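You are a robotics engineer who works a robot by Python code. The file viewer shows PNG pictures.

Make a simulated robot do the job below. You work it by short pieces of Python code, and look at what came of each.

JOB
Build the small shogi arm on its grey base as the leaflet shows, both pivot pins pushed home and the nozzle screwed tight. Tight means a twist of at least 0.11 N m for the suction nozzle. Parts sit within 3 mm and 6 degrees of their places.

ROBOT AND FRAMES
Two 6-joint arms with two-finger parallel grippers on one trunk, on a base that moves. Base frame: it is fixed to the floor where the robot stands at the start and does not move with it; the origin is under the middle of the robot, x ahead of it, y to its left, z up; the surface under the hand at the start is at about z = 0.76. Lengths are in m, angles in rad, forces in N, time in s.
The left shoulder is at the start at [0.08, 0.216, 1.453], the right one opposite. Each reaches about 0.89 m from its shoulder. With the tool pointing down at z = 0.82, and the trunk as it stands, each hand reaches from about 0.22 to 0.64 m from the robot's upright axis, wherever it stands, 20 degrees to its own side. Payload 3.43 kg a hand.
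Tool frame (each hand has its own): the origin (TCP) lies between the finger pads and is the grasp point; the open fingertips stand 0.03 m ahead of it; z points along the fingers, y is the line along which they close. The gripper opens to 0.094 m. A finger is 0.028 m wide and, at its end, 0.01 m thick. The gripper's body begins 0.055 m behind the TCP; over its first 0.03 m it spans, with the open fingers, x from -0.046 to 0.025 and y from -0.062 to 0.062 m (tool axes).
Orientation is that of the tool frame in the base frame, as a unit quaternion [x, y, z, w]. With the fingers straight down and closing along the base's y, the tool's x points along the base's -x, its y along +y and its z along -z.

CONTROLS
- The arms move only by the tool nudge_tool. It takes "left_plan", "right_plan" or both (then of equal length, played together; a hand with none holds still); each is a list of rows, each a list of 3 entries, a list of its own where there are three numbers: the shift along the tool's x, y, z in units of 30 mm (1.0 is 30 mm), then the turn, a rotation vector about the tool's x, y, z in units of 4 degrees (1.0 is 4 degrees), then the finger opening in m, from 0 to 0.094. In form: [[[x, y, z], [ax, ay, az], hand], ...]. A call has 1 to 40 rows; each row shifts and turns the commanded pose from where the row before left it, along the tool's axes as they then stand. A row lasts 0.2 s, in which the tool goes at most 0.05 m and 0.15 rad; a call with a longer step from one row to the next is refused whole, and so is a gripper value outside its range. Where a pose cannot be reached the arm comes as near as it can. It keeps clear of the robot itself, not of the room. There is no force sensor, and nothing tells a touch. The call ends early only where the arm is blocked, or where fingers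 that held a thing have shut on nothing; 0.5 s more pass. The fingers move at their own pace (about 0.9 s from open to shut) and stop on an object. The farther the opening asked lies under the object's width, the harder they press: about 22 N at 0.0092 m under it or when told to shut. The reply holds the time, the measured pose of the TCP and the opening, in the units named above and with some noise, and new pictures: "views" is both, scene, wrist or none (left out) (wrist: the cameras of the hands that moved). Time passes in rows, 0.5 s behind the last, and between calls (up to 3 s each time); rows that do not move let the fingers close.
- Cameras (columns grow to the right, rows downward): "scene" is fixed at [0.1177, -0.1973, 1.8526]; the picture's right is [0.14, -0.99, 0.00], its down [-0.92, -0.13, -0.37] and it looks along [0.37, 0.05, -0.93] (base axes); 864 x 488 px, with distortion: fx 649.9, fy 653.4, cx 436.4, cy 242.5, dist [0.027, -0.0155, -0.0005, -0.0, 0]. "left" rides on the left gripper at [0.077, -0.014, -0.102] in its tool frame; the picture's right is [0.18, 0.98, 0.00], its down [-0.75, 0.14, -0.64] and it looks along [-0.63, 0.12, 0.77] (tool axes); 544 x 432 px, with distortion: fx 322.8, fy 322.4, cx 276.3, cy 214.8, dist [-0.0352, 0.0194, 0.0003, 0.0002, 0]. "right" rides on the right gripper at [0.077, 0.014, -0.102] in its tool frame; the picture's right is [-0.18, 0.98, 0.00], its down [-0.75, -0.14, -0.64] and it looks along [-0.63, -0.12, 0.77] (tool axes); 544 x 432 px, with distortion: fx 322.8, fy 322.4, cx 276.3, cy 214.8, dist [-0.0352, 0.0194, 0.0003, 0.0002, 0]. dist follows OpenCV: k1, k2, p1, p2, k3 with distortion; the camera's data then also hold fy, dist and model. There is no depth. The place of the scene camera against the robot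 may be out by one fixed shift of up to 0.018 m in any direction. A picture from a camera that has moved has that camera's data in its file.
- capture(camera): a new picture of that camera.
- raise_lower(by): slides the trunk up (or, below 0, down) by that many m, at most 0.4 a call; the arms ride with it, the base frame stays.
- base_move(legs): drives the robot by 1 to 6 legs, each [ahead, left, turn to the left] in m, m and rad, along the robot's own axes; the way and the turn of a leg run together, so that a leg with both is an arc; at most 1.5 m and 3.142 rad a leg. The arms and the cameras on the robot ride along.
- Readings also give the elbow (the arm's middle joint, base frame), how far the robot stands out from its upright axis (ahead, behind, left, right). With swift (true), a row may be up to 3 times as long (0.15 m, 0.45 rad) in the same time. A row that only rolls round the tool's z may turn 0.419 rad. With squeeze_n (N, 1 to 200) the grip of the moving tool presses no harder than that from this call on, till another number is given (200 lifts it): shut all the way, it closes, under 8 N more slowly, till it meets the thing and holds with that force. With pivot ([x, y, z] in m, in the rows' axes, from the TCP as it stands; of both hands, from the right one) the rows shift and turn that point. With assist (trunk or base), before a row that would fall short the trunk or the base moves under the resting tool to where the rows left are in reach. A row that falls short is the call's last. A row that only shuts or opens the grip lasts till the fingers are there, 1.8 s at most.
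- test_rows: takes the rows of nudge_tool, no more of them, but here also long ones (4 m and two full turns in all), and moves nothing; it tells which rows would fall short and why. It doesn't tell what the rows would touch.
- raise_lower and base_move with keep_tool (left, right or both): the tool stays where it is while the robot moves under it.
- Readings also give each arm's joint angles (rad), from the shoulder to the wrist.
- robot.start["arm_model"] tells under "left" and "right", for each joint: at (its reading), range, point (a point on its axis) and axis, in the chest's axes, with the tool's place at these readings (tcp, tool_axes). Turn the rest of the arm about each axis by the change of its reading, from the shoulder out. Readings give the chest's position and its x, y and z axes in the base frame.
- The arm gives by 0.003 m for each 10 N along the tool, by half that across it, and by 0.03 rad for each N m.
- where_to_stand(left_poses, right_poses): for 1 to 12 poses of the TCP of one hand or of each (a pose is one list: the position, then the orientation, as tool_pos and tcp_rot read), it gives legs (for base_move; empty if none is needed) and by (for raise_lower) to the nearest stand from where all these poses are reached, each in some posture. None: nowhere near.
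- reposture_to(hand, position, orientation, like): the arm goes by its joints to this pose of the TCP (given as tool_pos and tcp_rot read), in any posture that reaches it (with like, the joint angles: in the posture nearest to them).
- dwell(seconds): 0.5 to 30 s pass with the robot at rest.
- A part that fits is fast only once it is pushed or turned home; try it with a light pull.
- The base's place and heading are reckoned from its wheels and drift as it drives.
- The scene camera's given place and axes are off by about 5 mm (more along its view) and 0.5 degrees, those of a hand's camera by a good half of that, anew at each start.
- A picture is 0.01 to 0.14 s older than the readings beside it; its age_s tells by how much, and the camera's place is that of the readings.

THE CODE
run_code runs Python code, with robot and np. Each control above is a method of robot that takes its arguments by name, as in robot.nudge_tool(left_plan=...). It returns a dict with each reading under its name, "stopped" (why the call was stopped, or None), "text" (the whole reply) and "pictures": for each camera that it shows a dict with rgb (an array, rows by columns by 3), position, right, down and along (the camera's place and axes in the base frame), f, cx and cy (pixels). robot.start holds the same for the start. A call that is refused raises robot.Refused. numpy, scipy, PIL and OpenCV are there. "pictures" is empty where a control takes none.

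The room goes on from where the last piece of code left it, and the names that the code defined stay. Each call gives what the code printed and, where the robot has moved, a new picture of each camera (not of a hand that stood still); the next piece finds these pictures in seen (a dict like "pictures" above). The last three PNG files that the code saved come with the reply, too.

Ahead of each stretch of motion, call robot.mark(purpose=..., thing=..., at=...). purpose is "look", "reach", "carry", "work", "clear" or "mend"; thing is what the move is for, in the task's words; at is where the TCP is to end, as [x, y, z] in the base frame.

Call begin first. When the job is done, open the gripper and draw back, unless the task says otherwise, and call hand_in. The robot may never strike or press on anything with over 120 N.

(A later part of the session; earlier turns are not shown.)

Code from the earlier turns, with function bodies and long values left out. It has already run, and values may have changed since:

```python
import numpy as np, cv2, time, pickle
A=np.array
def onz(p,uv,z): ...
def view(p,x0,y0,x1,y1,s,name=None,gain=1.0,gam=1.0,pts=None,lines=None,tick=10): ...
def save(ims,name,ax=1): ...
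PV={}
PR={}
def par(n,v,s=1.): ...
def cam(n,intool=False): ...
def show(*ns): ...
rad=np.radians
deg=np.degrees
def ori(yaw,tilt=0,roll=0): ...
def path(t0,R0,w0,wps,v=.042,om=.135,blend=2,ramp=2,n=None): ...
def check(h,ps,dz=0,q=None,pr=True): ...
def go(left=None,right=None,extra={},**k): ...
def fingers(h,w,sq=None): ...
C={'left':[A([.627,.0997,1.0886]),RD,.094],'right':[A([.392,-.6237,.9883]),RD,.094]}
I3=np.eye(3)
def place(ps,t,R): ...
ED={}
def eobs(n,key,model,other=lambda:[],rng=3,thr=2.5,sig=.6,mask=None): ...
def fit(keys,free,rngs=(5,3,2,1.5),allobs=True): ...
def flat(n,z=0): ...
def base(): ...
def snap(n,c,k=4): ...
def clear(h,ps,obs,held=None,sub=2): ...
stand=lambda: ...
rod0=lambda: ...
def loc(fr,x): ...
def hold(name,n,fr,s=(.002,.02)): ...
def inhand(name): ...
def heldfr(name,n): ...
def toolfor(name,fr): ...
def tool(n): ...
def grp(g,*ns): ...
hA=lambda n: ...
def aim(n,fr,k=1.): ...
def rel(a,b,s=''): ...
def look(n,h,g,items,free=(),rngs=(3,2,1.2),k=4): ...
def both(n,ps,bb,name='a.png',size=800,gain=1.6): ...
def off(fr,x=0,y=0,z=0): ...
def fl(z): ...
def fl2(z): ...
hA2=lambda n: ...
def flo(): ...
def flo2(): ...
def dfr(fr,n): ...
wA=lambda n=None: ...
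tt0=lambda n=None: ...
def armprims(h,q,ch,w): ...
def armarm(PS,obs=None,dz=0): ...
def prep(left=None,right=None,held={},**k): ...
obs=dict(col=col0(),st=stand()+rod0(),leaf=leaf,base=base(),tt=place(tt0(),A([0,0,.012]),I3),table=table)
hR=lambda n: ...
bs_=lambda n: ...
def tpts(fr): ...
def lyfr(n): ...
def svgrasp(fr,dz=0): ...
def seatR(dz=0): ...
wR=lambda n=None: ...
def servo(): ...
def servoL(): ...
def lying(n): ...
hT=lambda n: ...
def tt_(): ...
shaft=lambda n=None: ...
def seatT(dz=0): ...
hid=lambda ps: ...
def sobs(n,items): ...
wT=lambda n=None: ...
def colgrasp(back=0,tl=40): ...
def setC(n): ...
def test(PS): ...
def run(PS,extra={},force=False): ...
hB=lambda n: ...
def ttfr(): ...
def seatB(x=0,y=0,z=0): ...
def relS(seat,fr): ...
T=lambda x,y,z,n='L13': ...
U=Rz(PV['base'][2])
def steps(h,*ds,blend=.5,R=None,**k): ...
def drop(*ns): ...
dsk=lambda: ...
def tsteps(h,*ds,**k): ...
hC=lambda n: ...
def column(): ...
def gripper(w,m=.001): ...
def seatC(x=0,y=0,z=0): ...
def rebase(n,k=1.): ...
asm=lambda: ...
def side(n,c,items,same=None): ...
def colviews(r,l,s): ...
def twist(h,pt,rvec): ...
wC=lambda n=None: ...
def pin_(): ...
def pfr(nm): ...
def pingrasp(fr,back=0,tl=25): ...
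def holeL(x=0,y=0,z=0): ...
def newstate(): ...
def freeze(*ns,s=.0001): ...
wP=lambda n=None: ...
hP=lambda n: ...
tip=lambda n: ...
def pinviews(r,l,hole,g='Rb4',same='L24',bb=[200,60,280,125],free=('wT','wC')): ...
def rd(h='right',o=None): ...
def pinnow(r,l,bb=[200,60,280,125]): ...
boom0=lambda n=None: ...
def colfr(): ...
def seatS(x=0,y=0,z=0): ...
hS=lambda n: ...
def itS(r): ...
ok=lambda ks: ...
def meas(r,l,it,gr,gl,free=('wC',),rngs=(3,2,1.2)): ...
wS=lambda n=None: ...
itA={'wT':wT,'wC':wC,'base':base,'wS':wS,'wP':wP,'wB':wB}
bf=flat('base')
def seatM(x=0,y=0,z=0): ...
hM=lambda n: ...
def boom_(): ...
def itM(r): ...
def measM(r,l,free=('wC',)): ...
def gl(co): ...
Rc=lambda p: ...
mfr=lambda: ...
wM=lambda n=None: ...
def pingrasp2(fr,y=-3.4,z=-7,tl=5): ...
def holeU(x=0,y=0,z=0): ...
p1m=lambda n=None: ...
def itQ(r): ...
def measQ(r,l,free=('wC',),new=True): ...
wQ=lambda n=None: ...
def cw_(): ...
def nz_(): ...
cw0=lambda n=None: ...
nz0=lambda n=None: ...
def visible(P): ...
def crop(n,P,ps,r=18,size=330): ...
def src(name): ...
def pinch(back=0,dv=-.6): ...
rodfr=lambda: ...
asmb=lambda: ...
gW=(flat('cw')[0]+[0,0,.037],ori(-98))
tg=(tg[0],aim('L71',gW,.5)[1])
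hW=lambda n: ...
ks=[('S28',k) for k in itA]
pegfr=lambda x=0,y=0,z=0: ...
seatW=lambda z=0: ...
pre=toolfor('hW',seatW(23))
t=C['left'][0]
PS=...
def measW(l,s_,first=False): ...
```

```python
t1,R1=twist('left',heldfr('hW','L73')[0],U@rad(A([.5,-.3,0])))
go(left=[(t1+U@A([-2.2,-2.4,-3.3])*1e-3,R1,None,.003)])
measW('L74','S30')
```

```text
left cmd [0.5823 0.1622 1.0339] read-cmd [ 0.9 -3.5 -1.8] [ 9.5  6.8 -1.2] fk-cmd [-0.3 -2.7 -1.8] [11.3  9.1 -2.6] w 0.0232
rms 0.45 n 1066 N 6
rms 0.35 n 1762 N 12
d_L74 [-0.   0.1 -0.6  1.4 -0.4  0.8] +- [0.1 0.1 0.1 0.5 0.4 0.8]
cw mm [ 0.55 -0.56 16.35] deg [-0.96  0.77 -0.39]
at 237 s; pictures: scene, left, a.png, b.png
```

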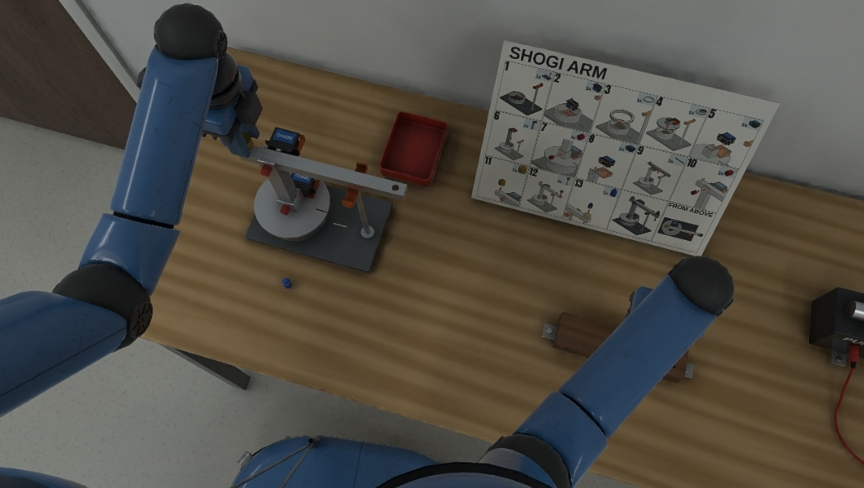

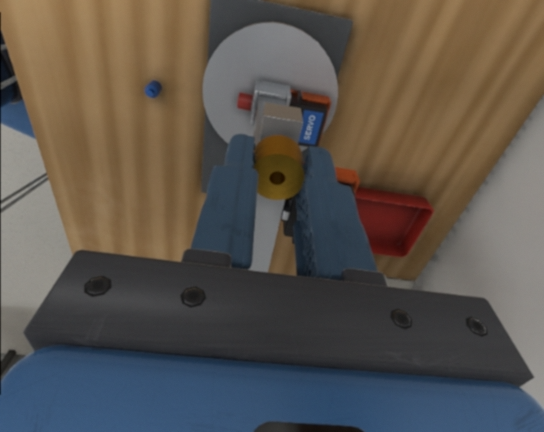

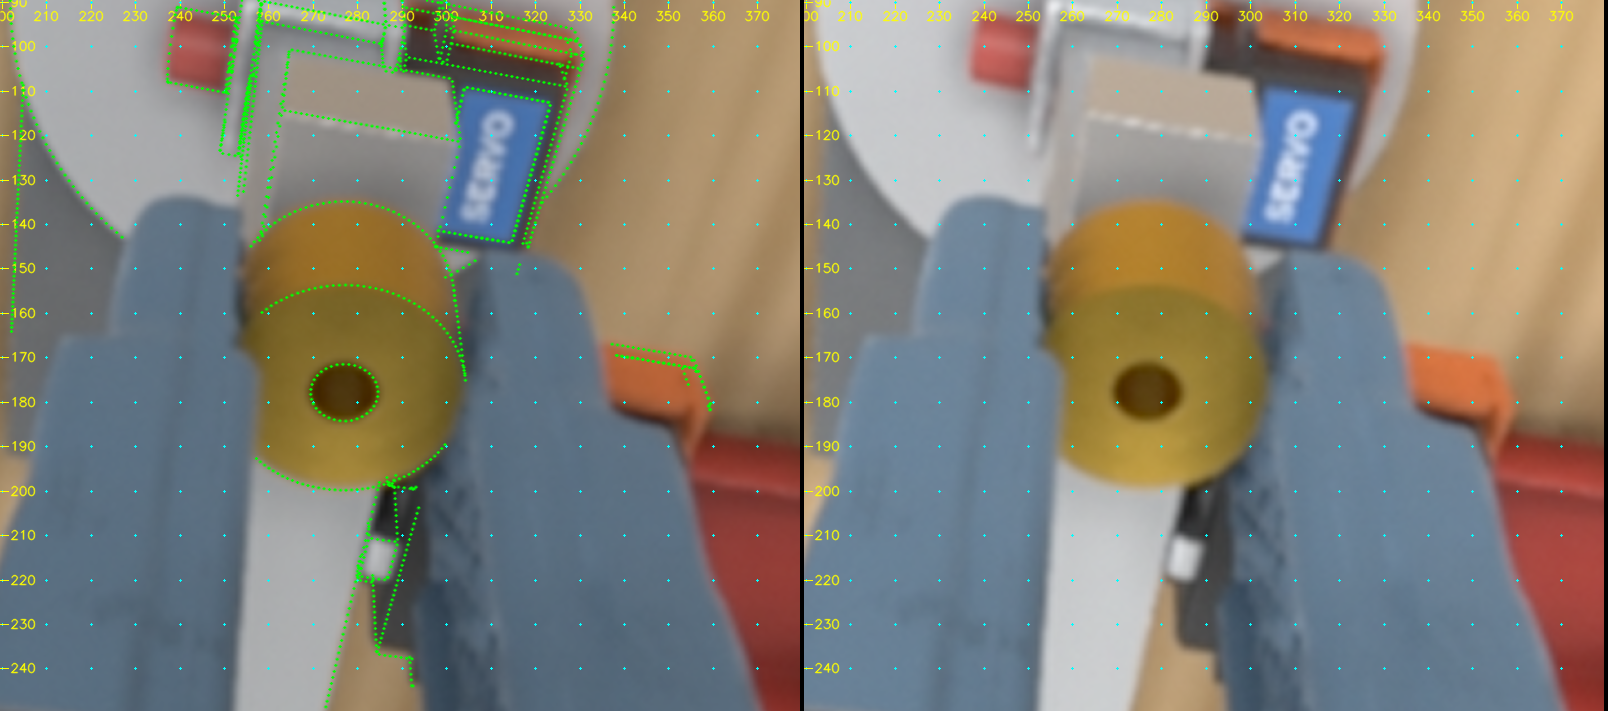

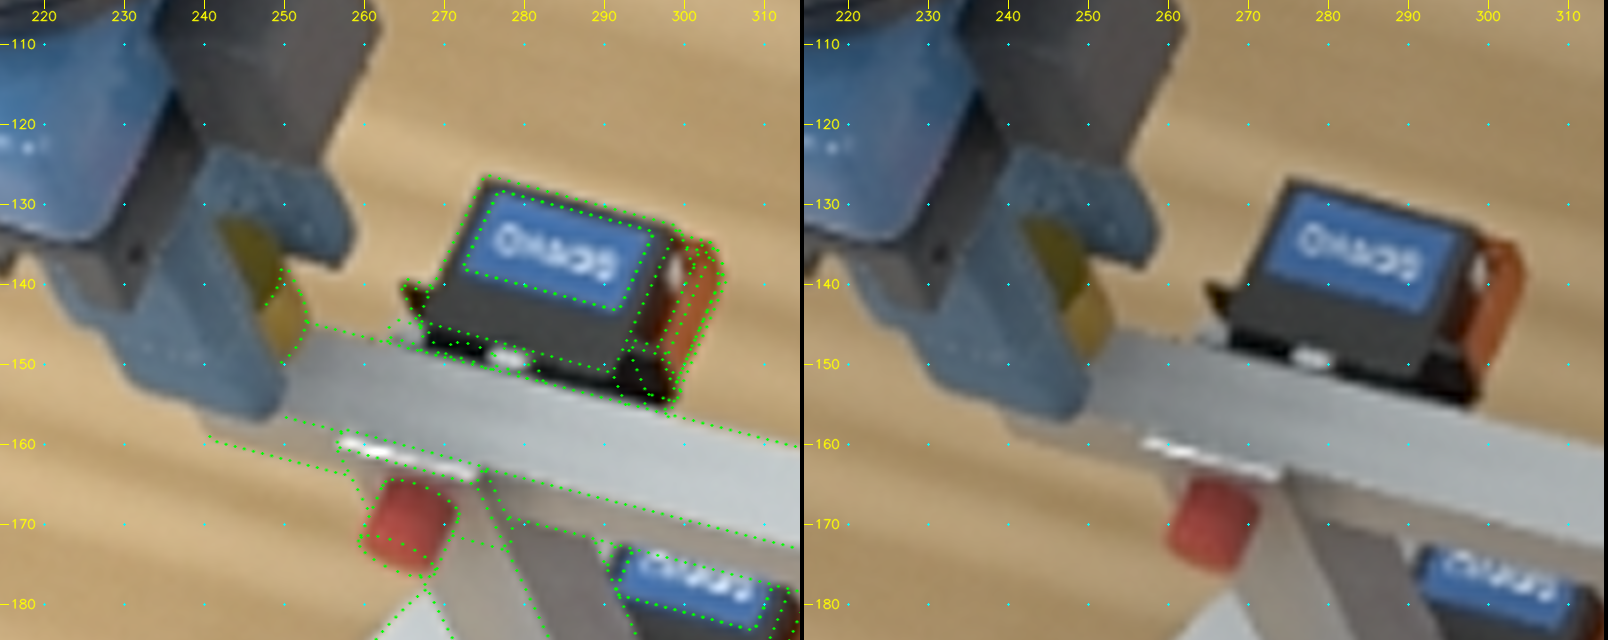

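```python
steps('left',(-.4,.5,-1.,1.3),(0,0,-4,2),blend=.2)
measW('L75','S31')
save([view(cam(n),340,160,420,210,8,gain=1.6) for n in ['S30','S31']],'c.png')
```

```text
left cmd [0.5829 0.1625 1.0289] read-cmd [-0.2 -3.  -2.3] [ 5.4  8.6 -2.7] fk-cmd [-0.3 -3.3 -0.5] [ 2.4  6.2 -2.6] w 0.0232
rms 0.48 n 1092 N 6
rms 0.37 n 1743 N 12
d_L75 [ 0.4 -0.1 -0.8  0.   1.3  1. ] +- [0.1 0.1 0.1 0.5 0.4 0.8]
cw mm [ 0.51 -0.22 11.91] deg [-0.94  0.3  -0.37]
at 238 s; pictures: scene, left, a.png, b.png, c.png
```

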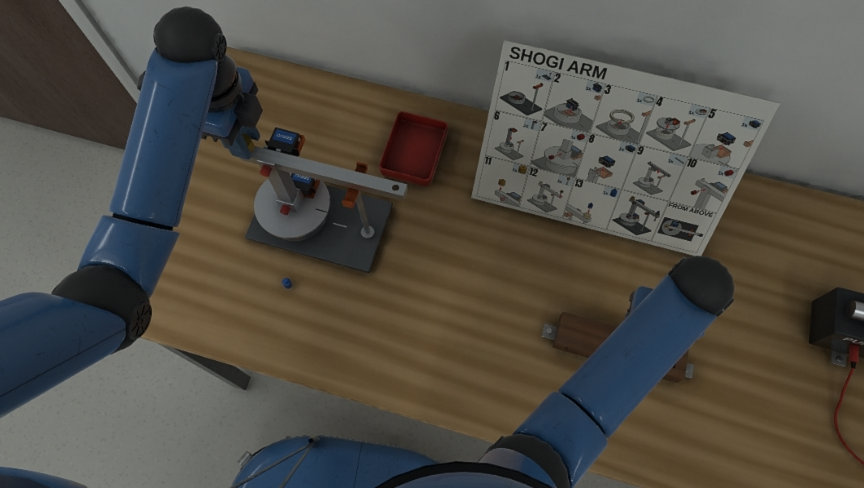

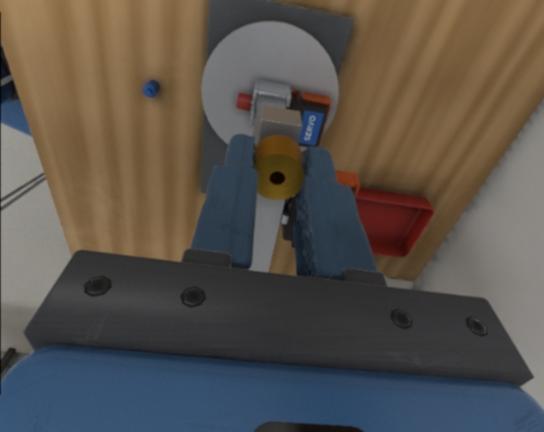

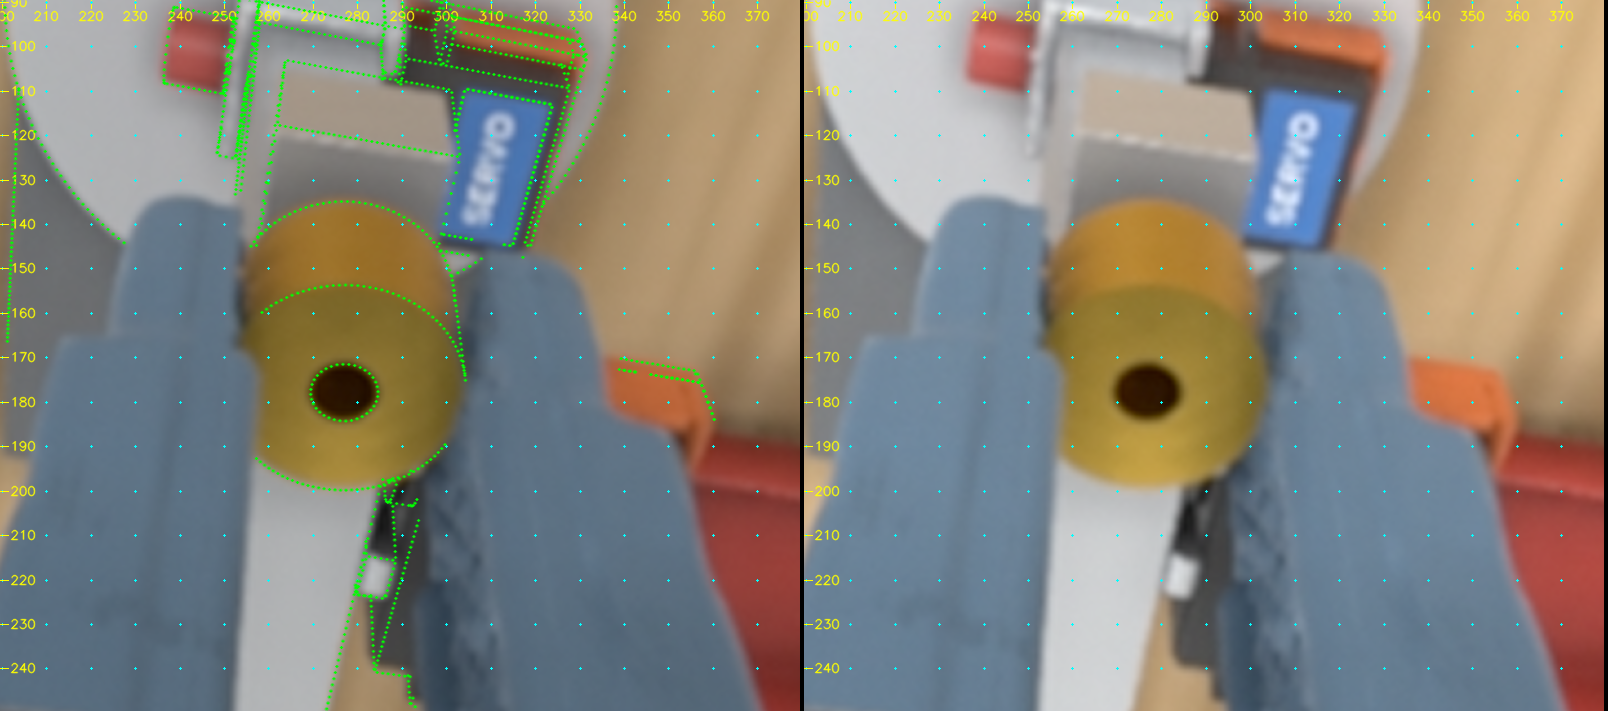

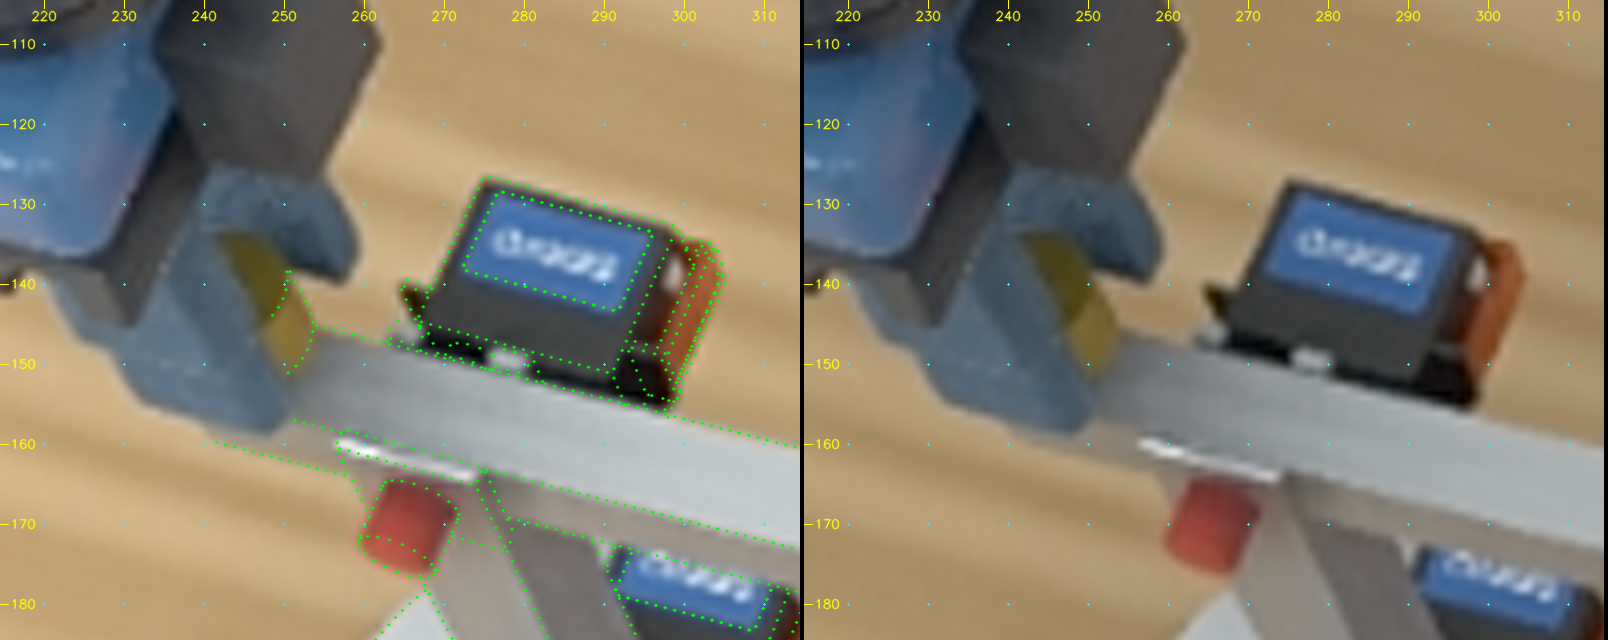

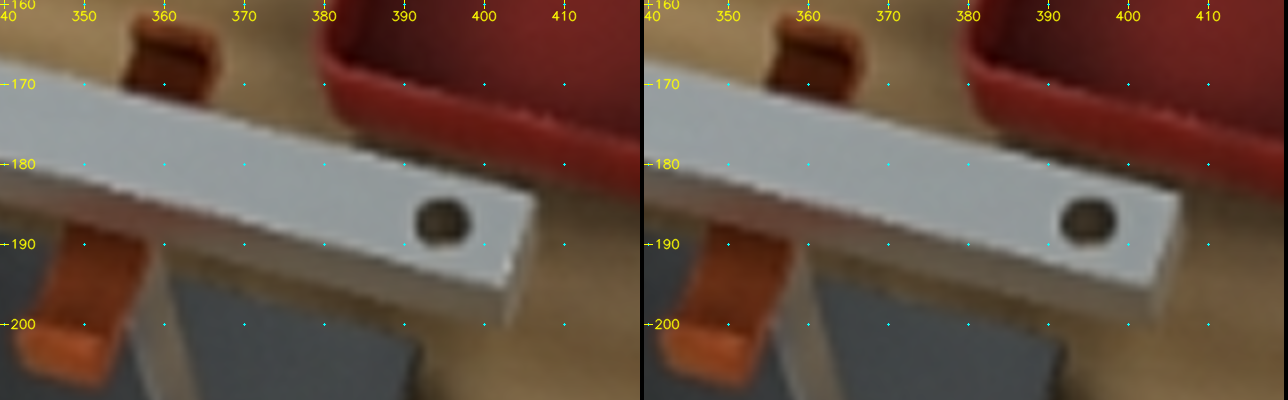

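```python
steps('left',(-.2,.2,-11.2,2.8),blend=.2)
measW('L76','S32')
save([view(cam(n),340,160,420,210,8,gain=1.6) for n in ['S31','S32']],'c.png')
```

```text
left cmd [0.5831 0.1627 1.0177] read-cmd [-0.1 -3.4 -2.2] [ 3.9  7.2 -2.7] fk-cmd [ 0.6 -4.7  0.1] [ 2.2  3.6 -2.6] w 0.0232
rms 0.5 n 1081 N 6
rms 0.41 n 1730 N 12
d_L76 [ 0.8  0.8 -0.3  1.2  6.   0.6] +- [0.1 0.1 0.1 0.5 0.4 0.8]
cw mm [0.33 0.16 1.33] deg [-1.12  0.29 -0.37]
at 239 s; pictures: scene, left, a.png, b.png, c.png
```

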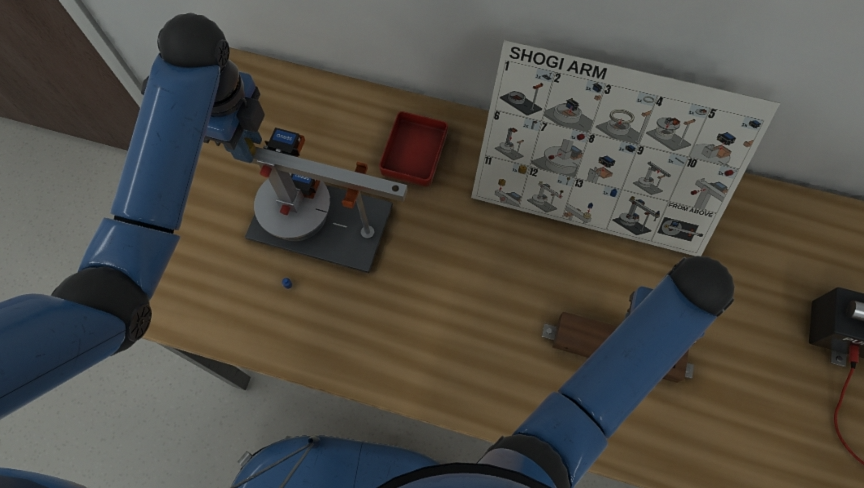

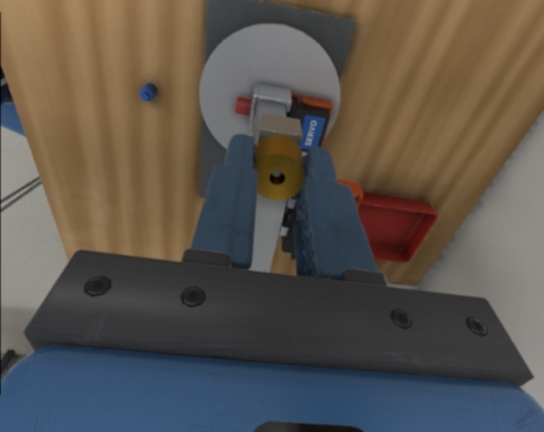

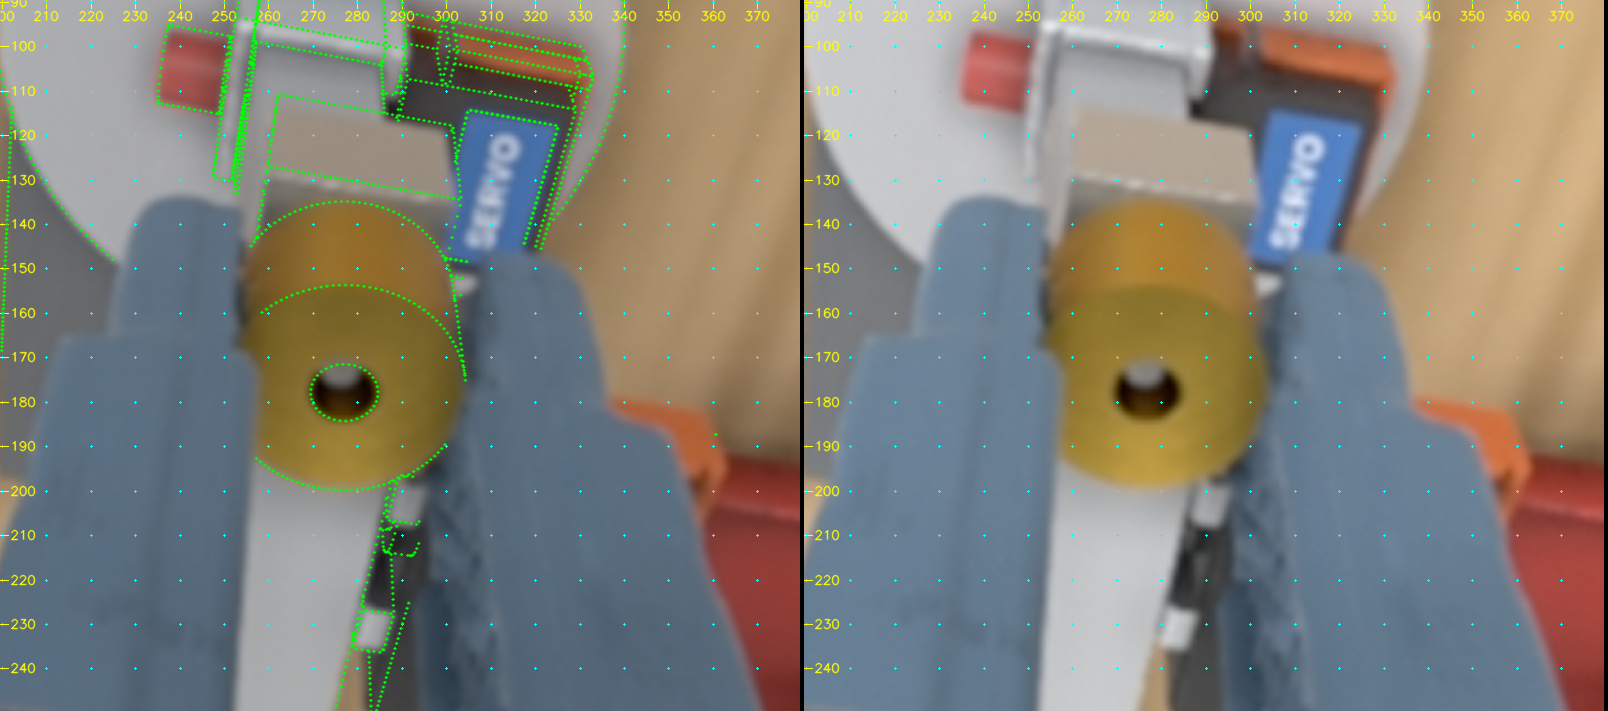

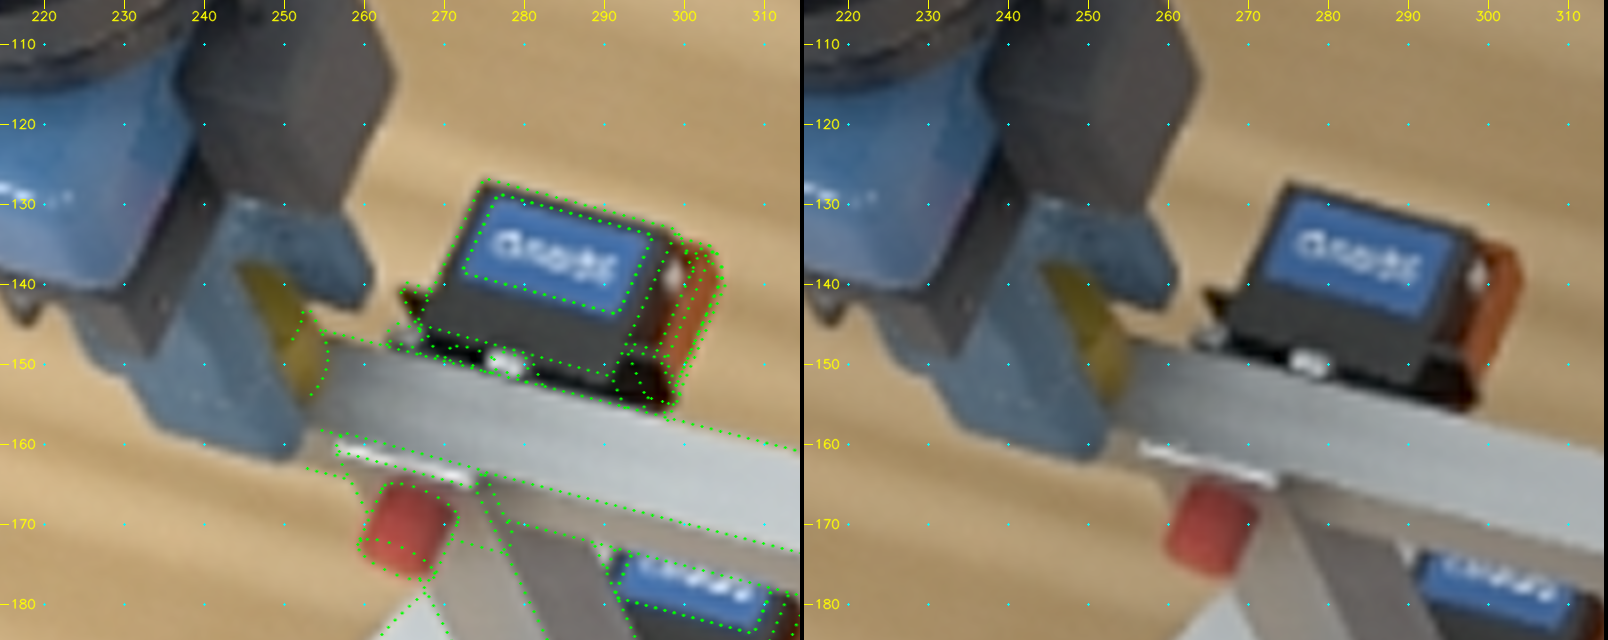

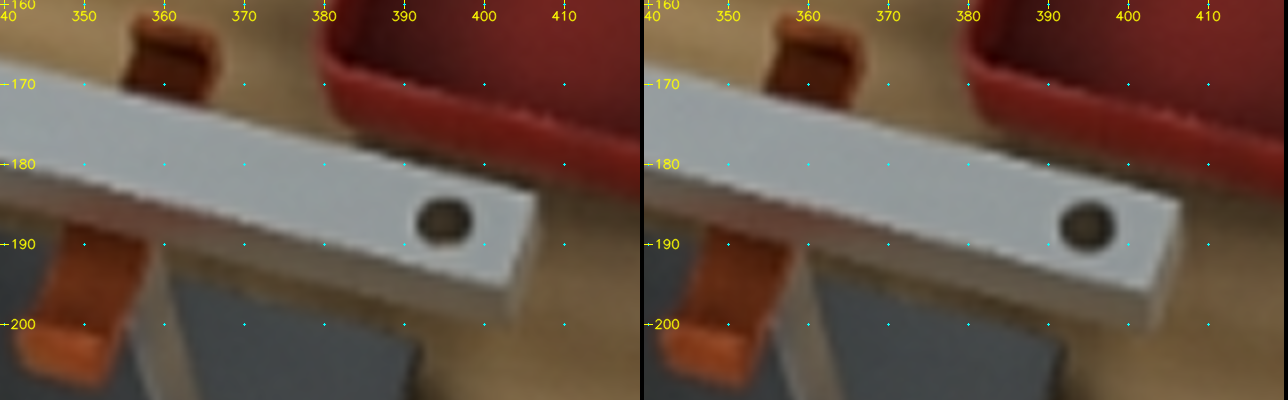

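```python
t,R,w=C['left'];t=t+[0,0,-.0012]
run({'left':[(t,R,0.),(t,R,0.),(t,R,.038)]})
obs['cw']=place(cw_()[:1],*pegfr())
gN=(flat('nz')[0]+[0,0,.0355],ori(15));preN=gN[0]+[0,0,.024]
PS=prep(left=[(t+[0,0,.028],None,None,.012),(A([.515,.165,1.035]),ori(-72),None,.035),(A([.455,.125,.89]),ori(5),.036,.04),(preN+[0,0,.016],gN[1],None,.028),(preN,None,None,.011)],blend=.4)
clear('left',PS['left'][2:],obs);print(test(PS))
def holdD(cf,back=0,dz=0):
    R=cf[1]@A([[0,0,-1],[0,1,0],[1,0,0.]]);return loc(cf,[0,0,-.0035+dz])-R@[0,0,.0235+back],R
seatD=lambda x=0,y=0,z=0:(loc(mfr(),[PV['bm'][7],0,PV['bm'][3]])+U@A([x,y,z])*1e-3,U)
hp=holdD(seatD());print(hp[0],np.linalg.det(hp[1]))
top=(seatD()[0]+[0,0,.0345],ori(-98),.04)
pp_=path(*top,[(hp[0],hp[1],None)])
for dz in (0,-.03,-.06):
    check('right',pp_,dz=dz,q=[-.3,.5,0,1.3,0,-1.8,2.]);check('left',[(seatD()[0]+[0,0,.048+z],ori(135),0) for z in (0,.02)],dz=dz,q=[-.5,.6,0,1.1,0,-1.7,2.9])
```

```text
left cmd [0.5831 0.1627 1.0165] read-cmd [ 0.5 -3.8 -3.2] [ 5.4  8.6 -2.7] fk-cmd [ 1.7 -3.4 -1.6] [ 2.5  6.5 -1.7] w 0.0383
lean [0, 1, 2, 3, 3, 4, 3, 2, 1, 0, 0, 0, 0, 0, 0, 0, 0, 0, 0, 0]
left 20 rows err 0.0000 margin [1.6  1.23 0.78 2.86 0.04 1.39] end [-0.27  0.1   1.29 -0.   -1.39  0.53] elbow [0.15 0.2  1.12] minz 1.11 maxdq 0.15
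  step 0.027 0.134
left clear {'fing-col': (13.7, 0), 'fing-boom': (14.8, 0), 'fing-cw': (5.6, 0), 'body-col': (24.7, 12), 'fing-small': (13.4, 19), 'fing-table': (27.5, 19)}
arm-arm 0.266 @17 links-obs 0.054 @19
left clear {'fing-boom': (16.8, 2), 'fing-cw': (12.8, 2), 'fing-col': (22.6, 5), 'body-col': (24.7, 10), 'fing-small': (13.4, 17), 'fing-table': (27.5, 17)}
every row is in reach
[ 0.5506 -0.0945  0.9769] 0.9999999999999998
right 14 rows err 0.0000 margin [1.59 1.41 0.6  1.31 0.13 1.  ] end [ 0.19  0.44  0.64  1.55 -1.61  1.07] elbow [ 0.27 -0.25  1.16] minz 1.13 maxdq 0.17
left 2 rows err 0.0000 margin [1.32 1.55 1.17 2.86 0.15 0.1 ] end [-0.55  0.61  1.25  0.   -1.86  2.9 ] elbow [0.28 0.09 1.2 ] minz 1.20 maxdq 0.06
right 14 rows err 0.0000 margin [1.59 1.41 0.84 1.31 0.05 1.  ] end [ 0.19  0.36  0.88  1.56 -1.61  1.23] elbow [ 0.24 -0.24  1.12] minz 1.10 maxdq 0.14
left 2 rows err 0.0000 margin [1.32 1.53 1.24 2.86 0.06 0.1 ] end [-0.55  0.63  1.31  0.   -1.94  2.9 ] elbow [0.29 0.09 1.17] minz 1.17 maxdq 0.05
right 14 rows err 0.0095 margin [1.59 1.41 0.9  1.3  0.   0.99] end [ 0.19  0.31  1.05  1.56 -1.62  1.36] elbow [ 0.22 -0.24  1.08] minz 1.07 maxdq 0.13
left 2 rows err 0.0034 margin [1.32 1.51 1.2  2.86 0.   0.1 ] end [-0.55  0.66  1.36  0.   -2.01  2.9 ] elbow [0.3  0.09 1.15] minz 1.14 maxdq 0.04
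at 241 s; pictures: scene, left
```

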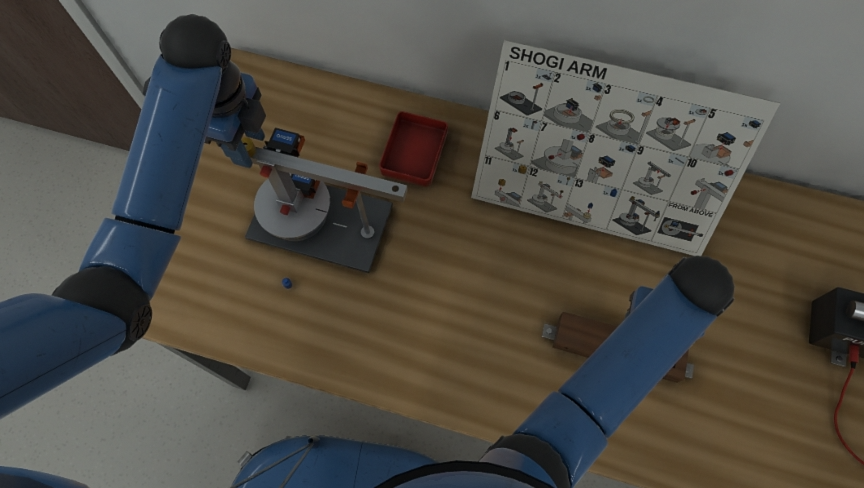

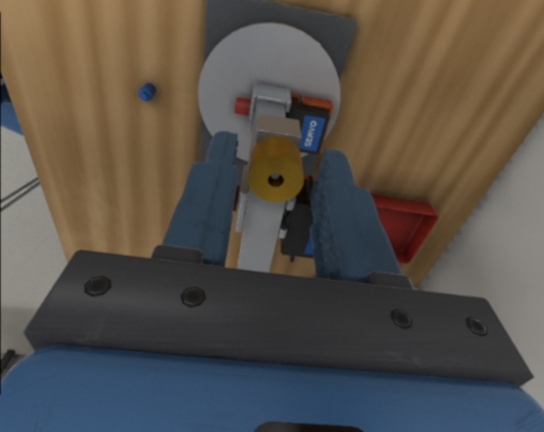

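```python
robot.mark(purpose='reach',thing='suction nozzle',at=list(gN[0]))
run(PS)
look('L77','left','Ln1',{'nz':nz0,'base':lambda n:base(),'wT':wT},free=('g_Ln1',),rngs=(8,5,3,2,1.2))
rel(gN,tool('L77'),'tool vs grasp')
look('R97','right','Rd1',{'st':lambda n:stand(),'rod':lambda n:rod0()},free=('g_Rd1',),rngs=(6,4,3,2,1.2))
both('L77',nz0()+base()+wT(),[220,100,340,200],size=800)
both('R97',stand()+rod0(),[225,80,325,180],name='b.png',size=800)
par('wW',np.zeros(6),[.0004,.0004,.002,.005,.005,1e-5]);wW=lambda n=None:place(cw_(),*dfr(pegfr(),'wW'));itA['wW']=wW
asmb=lambda:sum([m() for m in itA.values()],[])
newstate();snap('S33','scene');sobs('S33',itA);ks=[('S33',k) for k in itA]
fit(ks,['d_S33','wC','wM','wW'],(2,1.2),False);show('wC','wM','wW');rel(bf,seatD(),'end hole')
both('S33',asmb(),[220,115,420,245],name='c.png',size=950)
```

```text
left cmd [0.4484 0.1162 0.8185] read-cmd [ 1.  -2.5 -2.7] [ 3.4  4.5 -1.2] fk-cmd [-2.2 -2.2 -4. ] [ 5.5  8.8 -1.3] w 0.0352
rms 0.38 n 484 N 12
d_L77 [ 0.2 -0.1  0.3  0.1  1.1 -0.1] +- [0.5 0.5 0.5 1.4 1.4 1.4]
g_Ln1 [ 0.8 -0.4  1.3  0.4  4.3 -0.4] +- [0.5 0.5 0.6 1.7 1.7 1.5]
tool vs grasp mm [  0.81  -2.97 -21.91] deg [-0.43  0.59  0.1 ]
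rms 0.33 n 833 N 12
d_R97 [ 0.1  0.2 -0.1  0.  -0.2  0.3] +- [0.5 0.5 0.5 1.3 1.3 1.3]
g_Rd1 [ 0.3  0.9 -0.2  0.1 -0.6  1.4] +- [0.5 0.5 0.5 1.4 1.4 1.4]
rms 0.29 n 761 N 24
wC [-0.6 -0.1  0.9 -0.5 12.3  4.1] +- [0.2 0.2 0.1 1.5 1.6 4.5]
wM [ 0.2  0.7 -0.1 18.6 -9.5  8.1] +- [0.2 0.1 0.1 3.5 2.7 4.5]
wW [ 0.3  0.4  0.7 -1.3  0.4 -0. ] +- [0.3 0.3 0.7 4.9 4.9 0. ]
end hole mm [200.51   1.32 220.89] deg [ 0.  0. -0.]
at 245 s; pictures: scene, left, a.png, b.png, c.png
```

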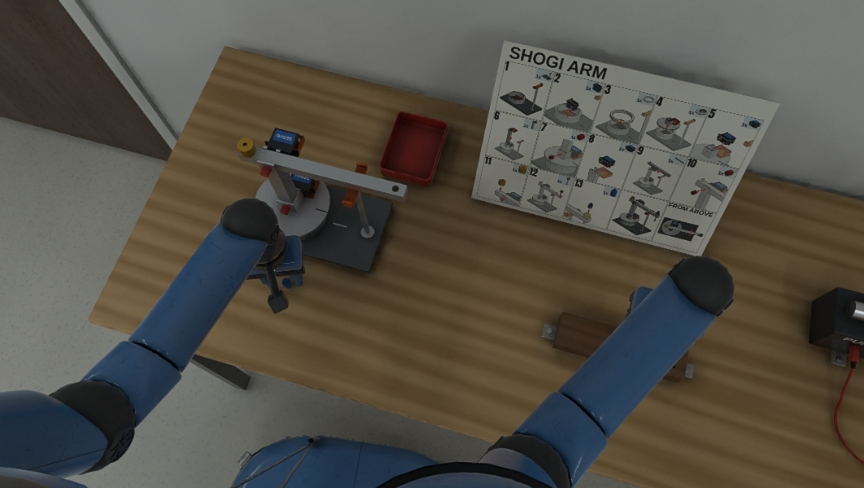

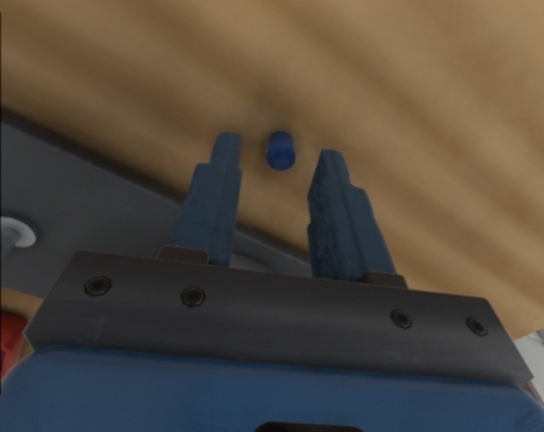

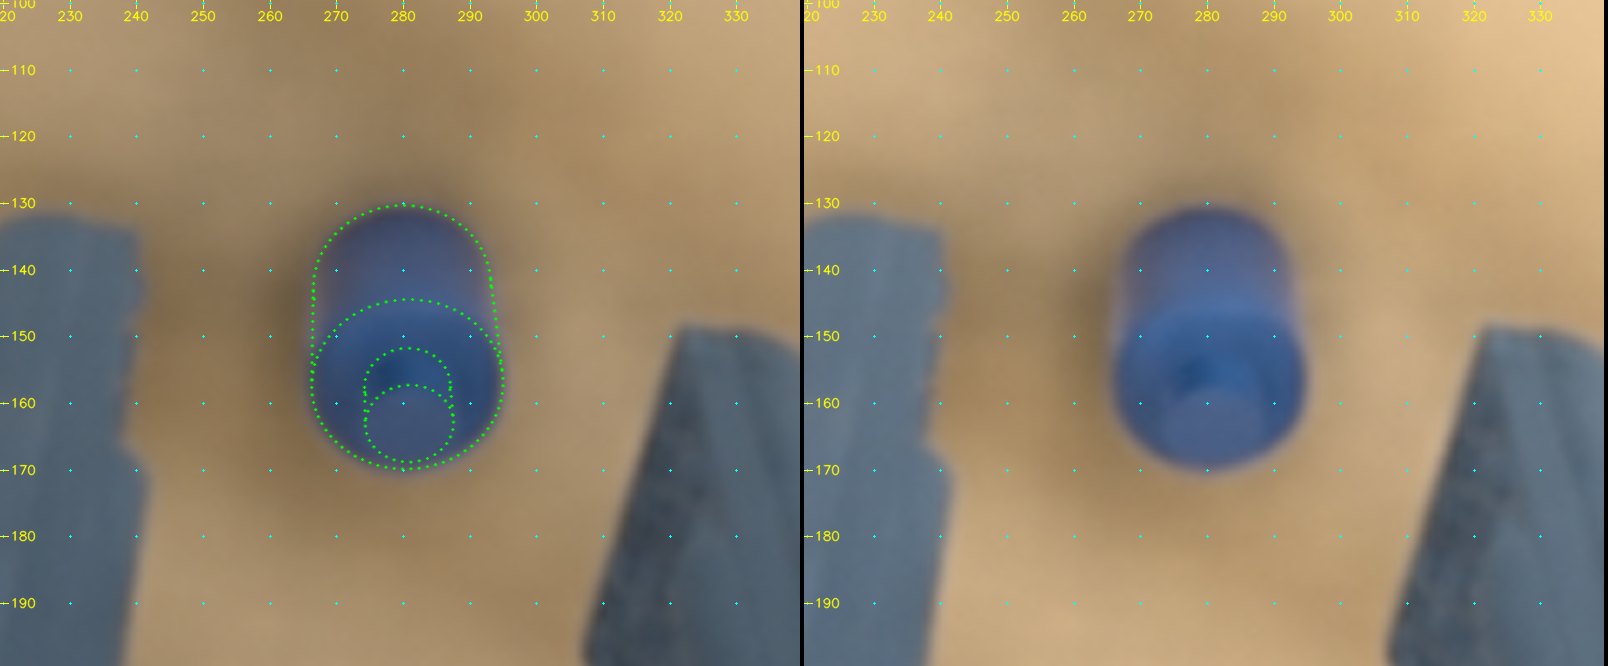

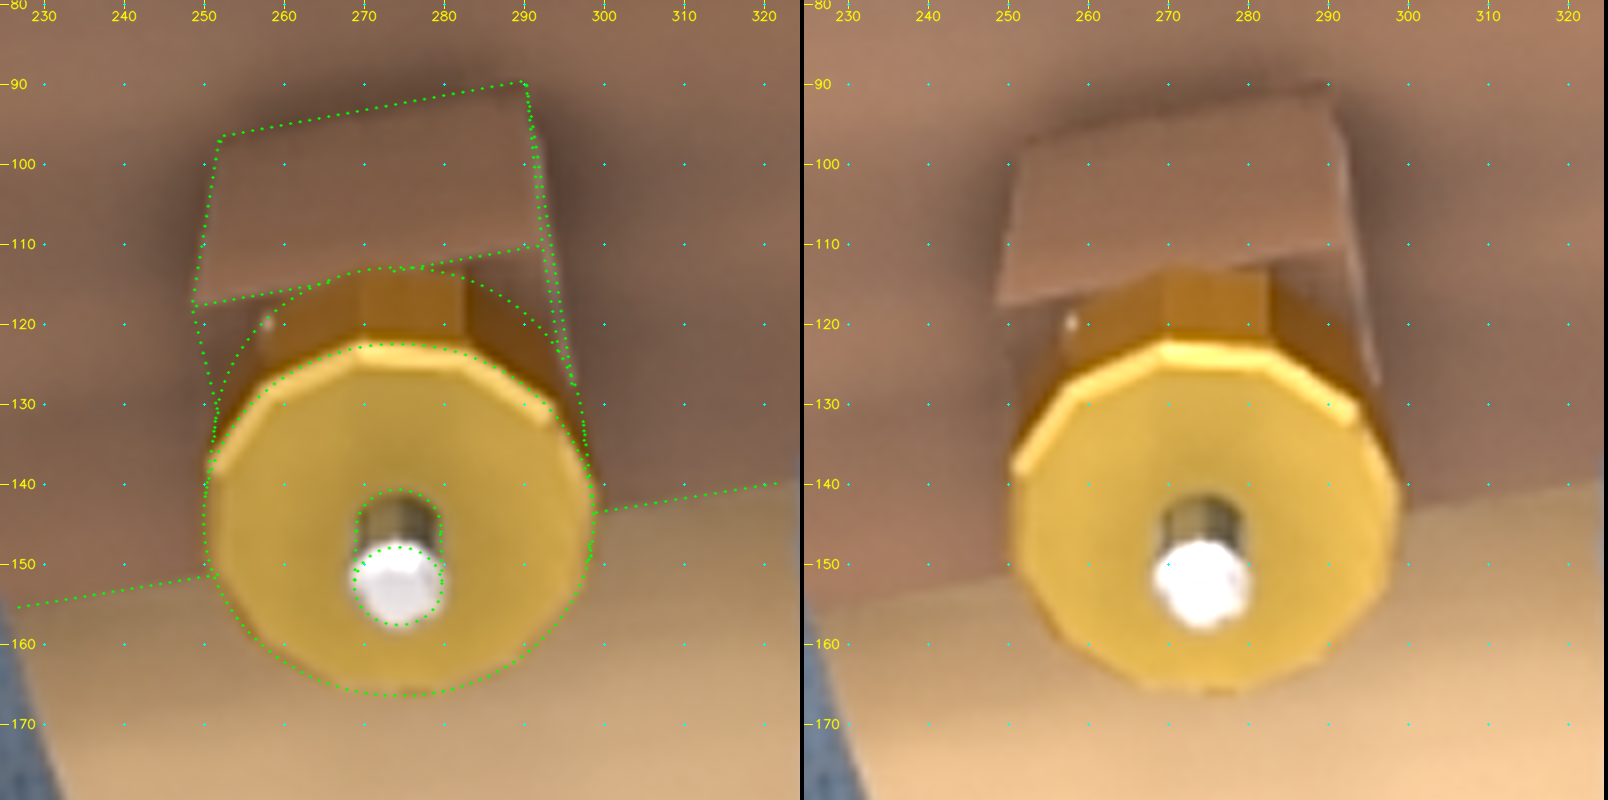

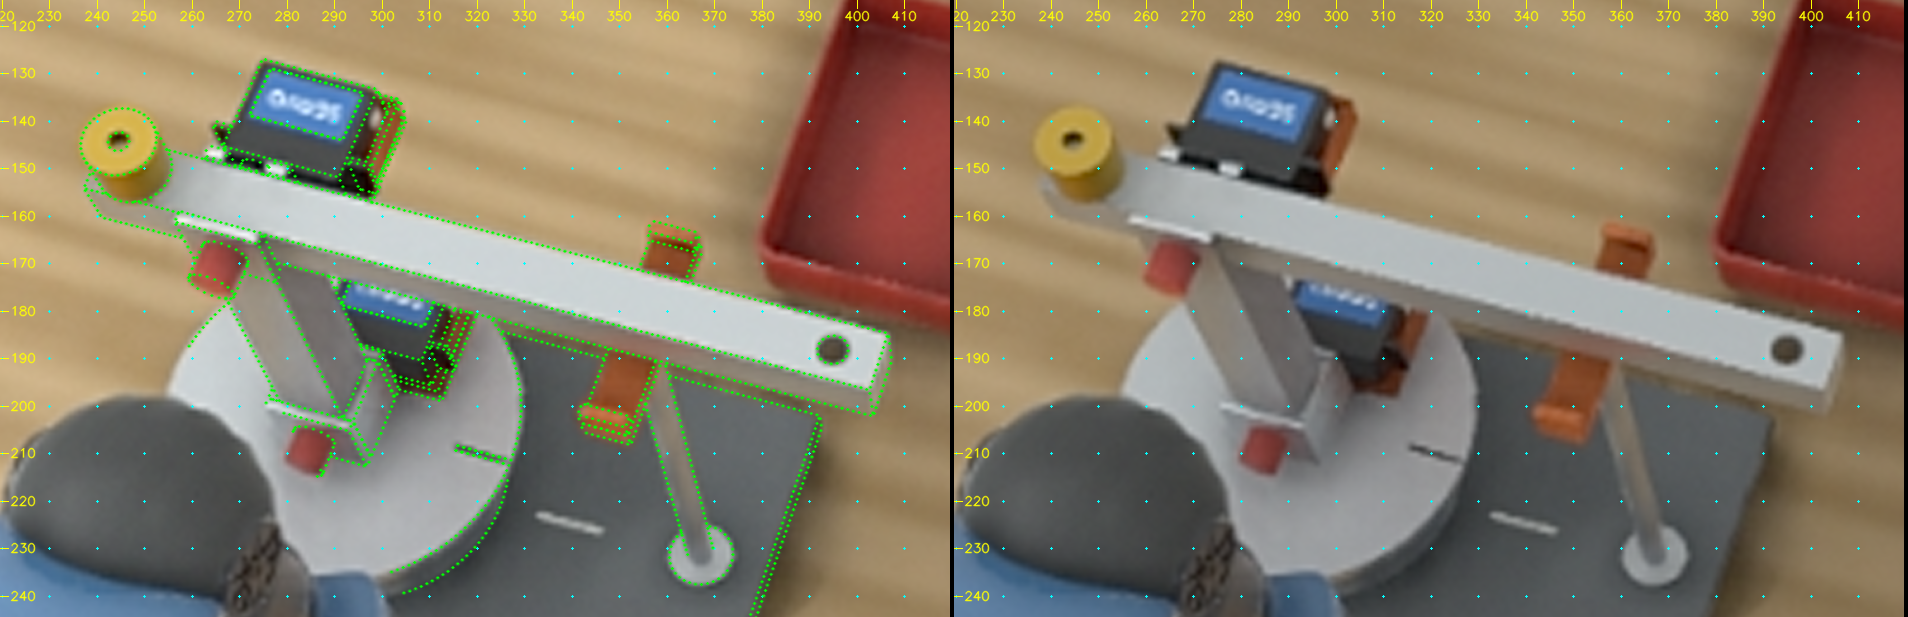

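```python
fit([('R97','rod'),('R97','st')],['rod'],(1.5,1.),False);show('rod')
c0=rodfr()[0];angs=[]
for uv in [(269.5,122.3),(282.7,123.2),(293.5,130.3),(257.5,127.7),(250.5,137.5)]:
    X_=onz(cam('R97'),uv,c0[2]+.0112)-c0;angs.append(deg(np.arctan2(X_[1],X_[0]))%30);print(np.round(np.hypot(*X_[:2])*1e3,1),round(angs[-1],1))
a_=deg(np.angle(np.mean(np.exp(1j*rad(A(angs))*12))))/12+15;yD=(a_+8+15)%30-15-8;print('flat',yD)
gD=(c0+[0,0,.0033]-ori(yD,9)@[0,0,.033],ori(yD,9))
tg=aim('R97',gD)
robot.mark(purpose='reach',thing='rod with gold collar',at=list(gD[0]))
PS=prep(right=[(tg[0]+[0,0,.012],tg[1],.04,.01),(tg[0]+[0,0,.003],None,None,.006)],blend=.3);run(PS)
look('R98','right','Rd1',{'st':lambda n:stand(),'rod':lambda n:rod0()},rngs=(5,3,2,1.2))
rel(gD,tool('R98'),'tool vs grasp')
both('R98',stand()+rod0(),[215,100,335,220],size=800)
```

```text
rms 0.44 n 161 N 3
rod [ 416.4 -474.5   -0. ] +- [0.  0.  0.1]
12.6 22.7
12.6 22.3
12.6 21.4
12.7 23.7
12.9 23.5
flat -22.283767588426656
right 5 rows err 0.0000 margin [1.18 1.25 1.1  2.82 0.46 2.55] end [ 0.68  0.1   1.43  0.04 -1.38 -0.29] elbow [ 0.14 -0.26  1.12] minz 1.12 maxdq 0.08
  step 0.007 0.108
right clear {'fing-st': (5.3, 3)}
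arm-arm 0.260 @4 links-obs 0.053 @0
right cmd [ 0.41   -0.4741  0.8644] read-cmd [2.1 0.6 2.5] [-3.3 -4.6  3.8] fk-cmd [ 0.8 -0.9  2.3] [-1.6 -2.4  3.1] w 0.0397
rms 0.32 n 919 N 6
d_R98 [ 0.2 -0.8  0.3 -0.3  1.8 -0.2] +- [0.1 0.  0.  0.5 0.6 0.4]
tool vs grasp mm [-1.31 -1.41 -3.18] deg [ 0.33 -0.07 -0.04]
at 246 s; pictures: scene, right, a.png
```

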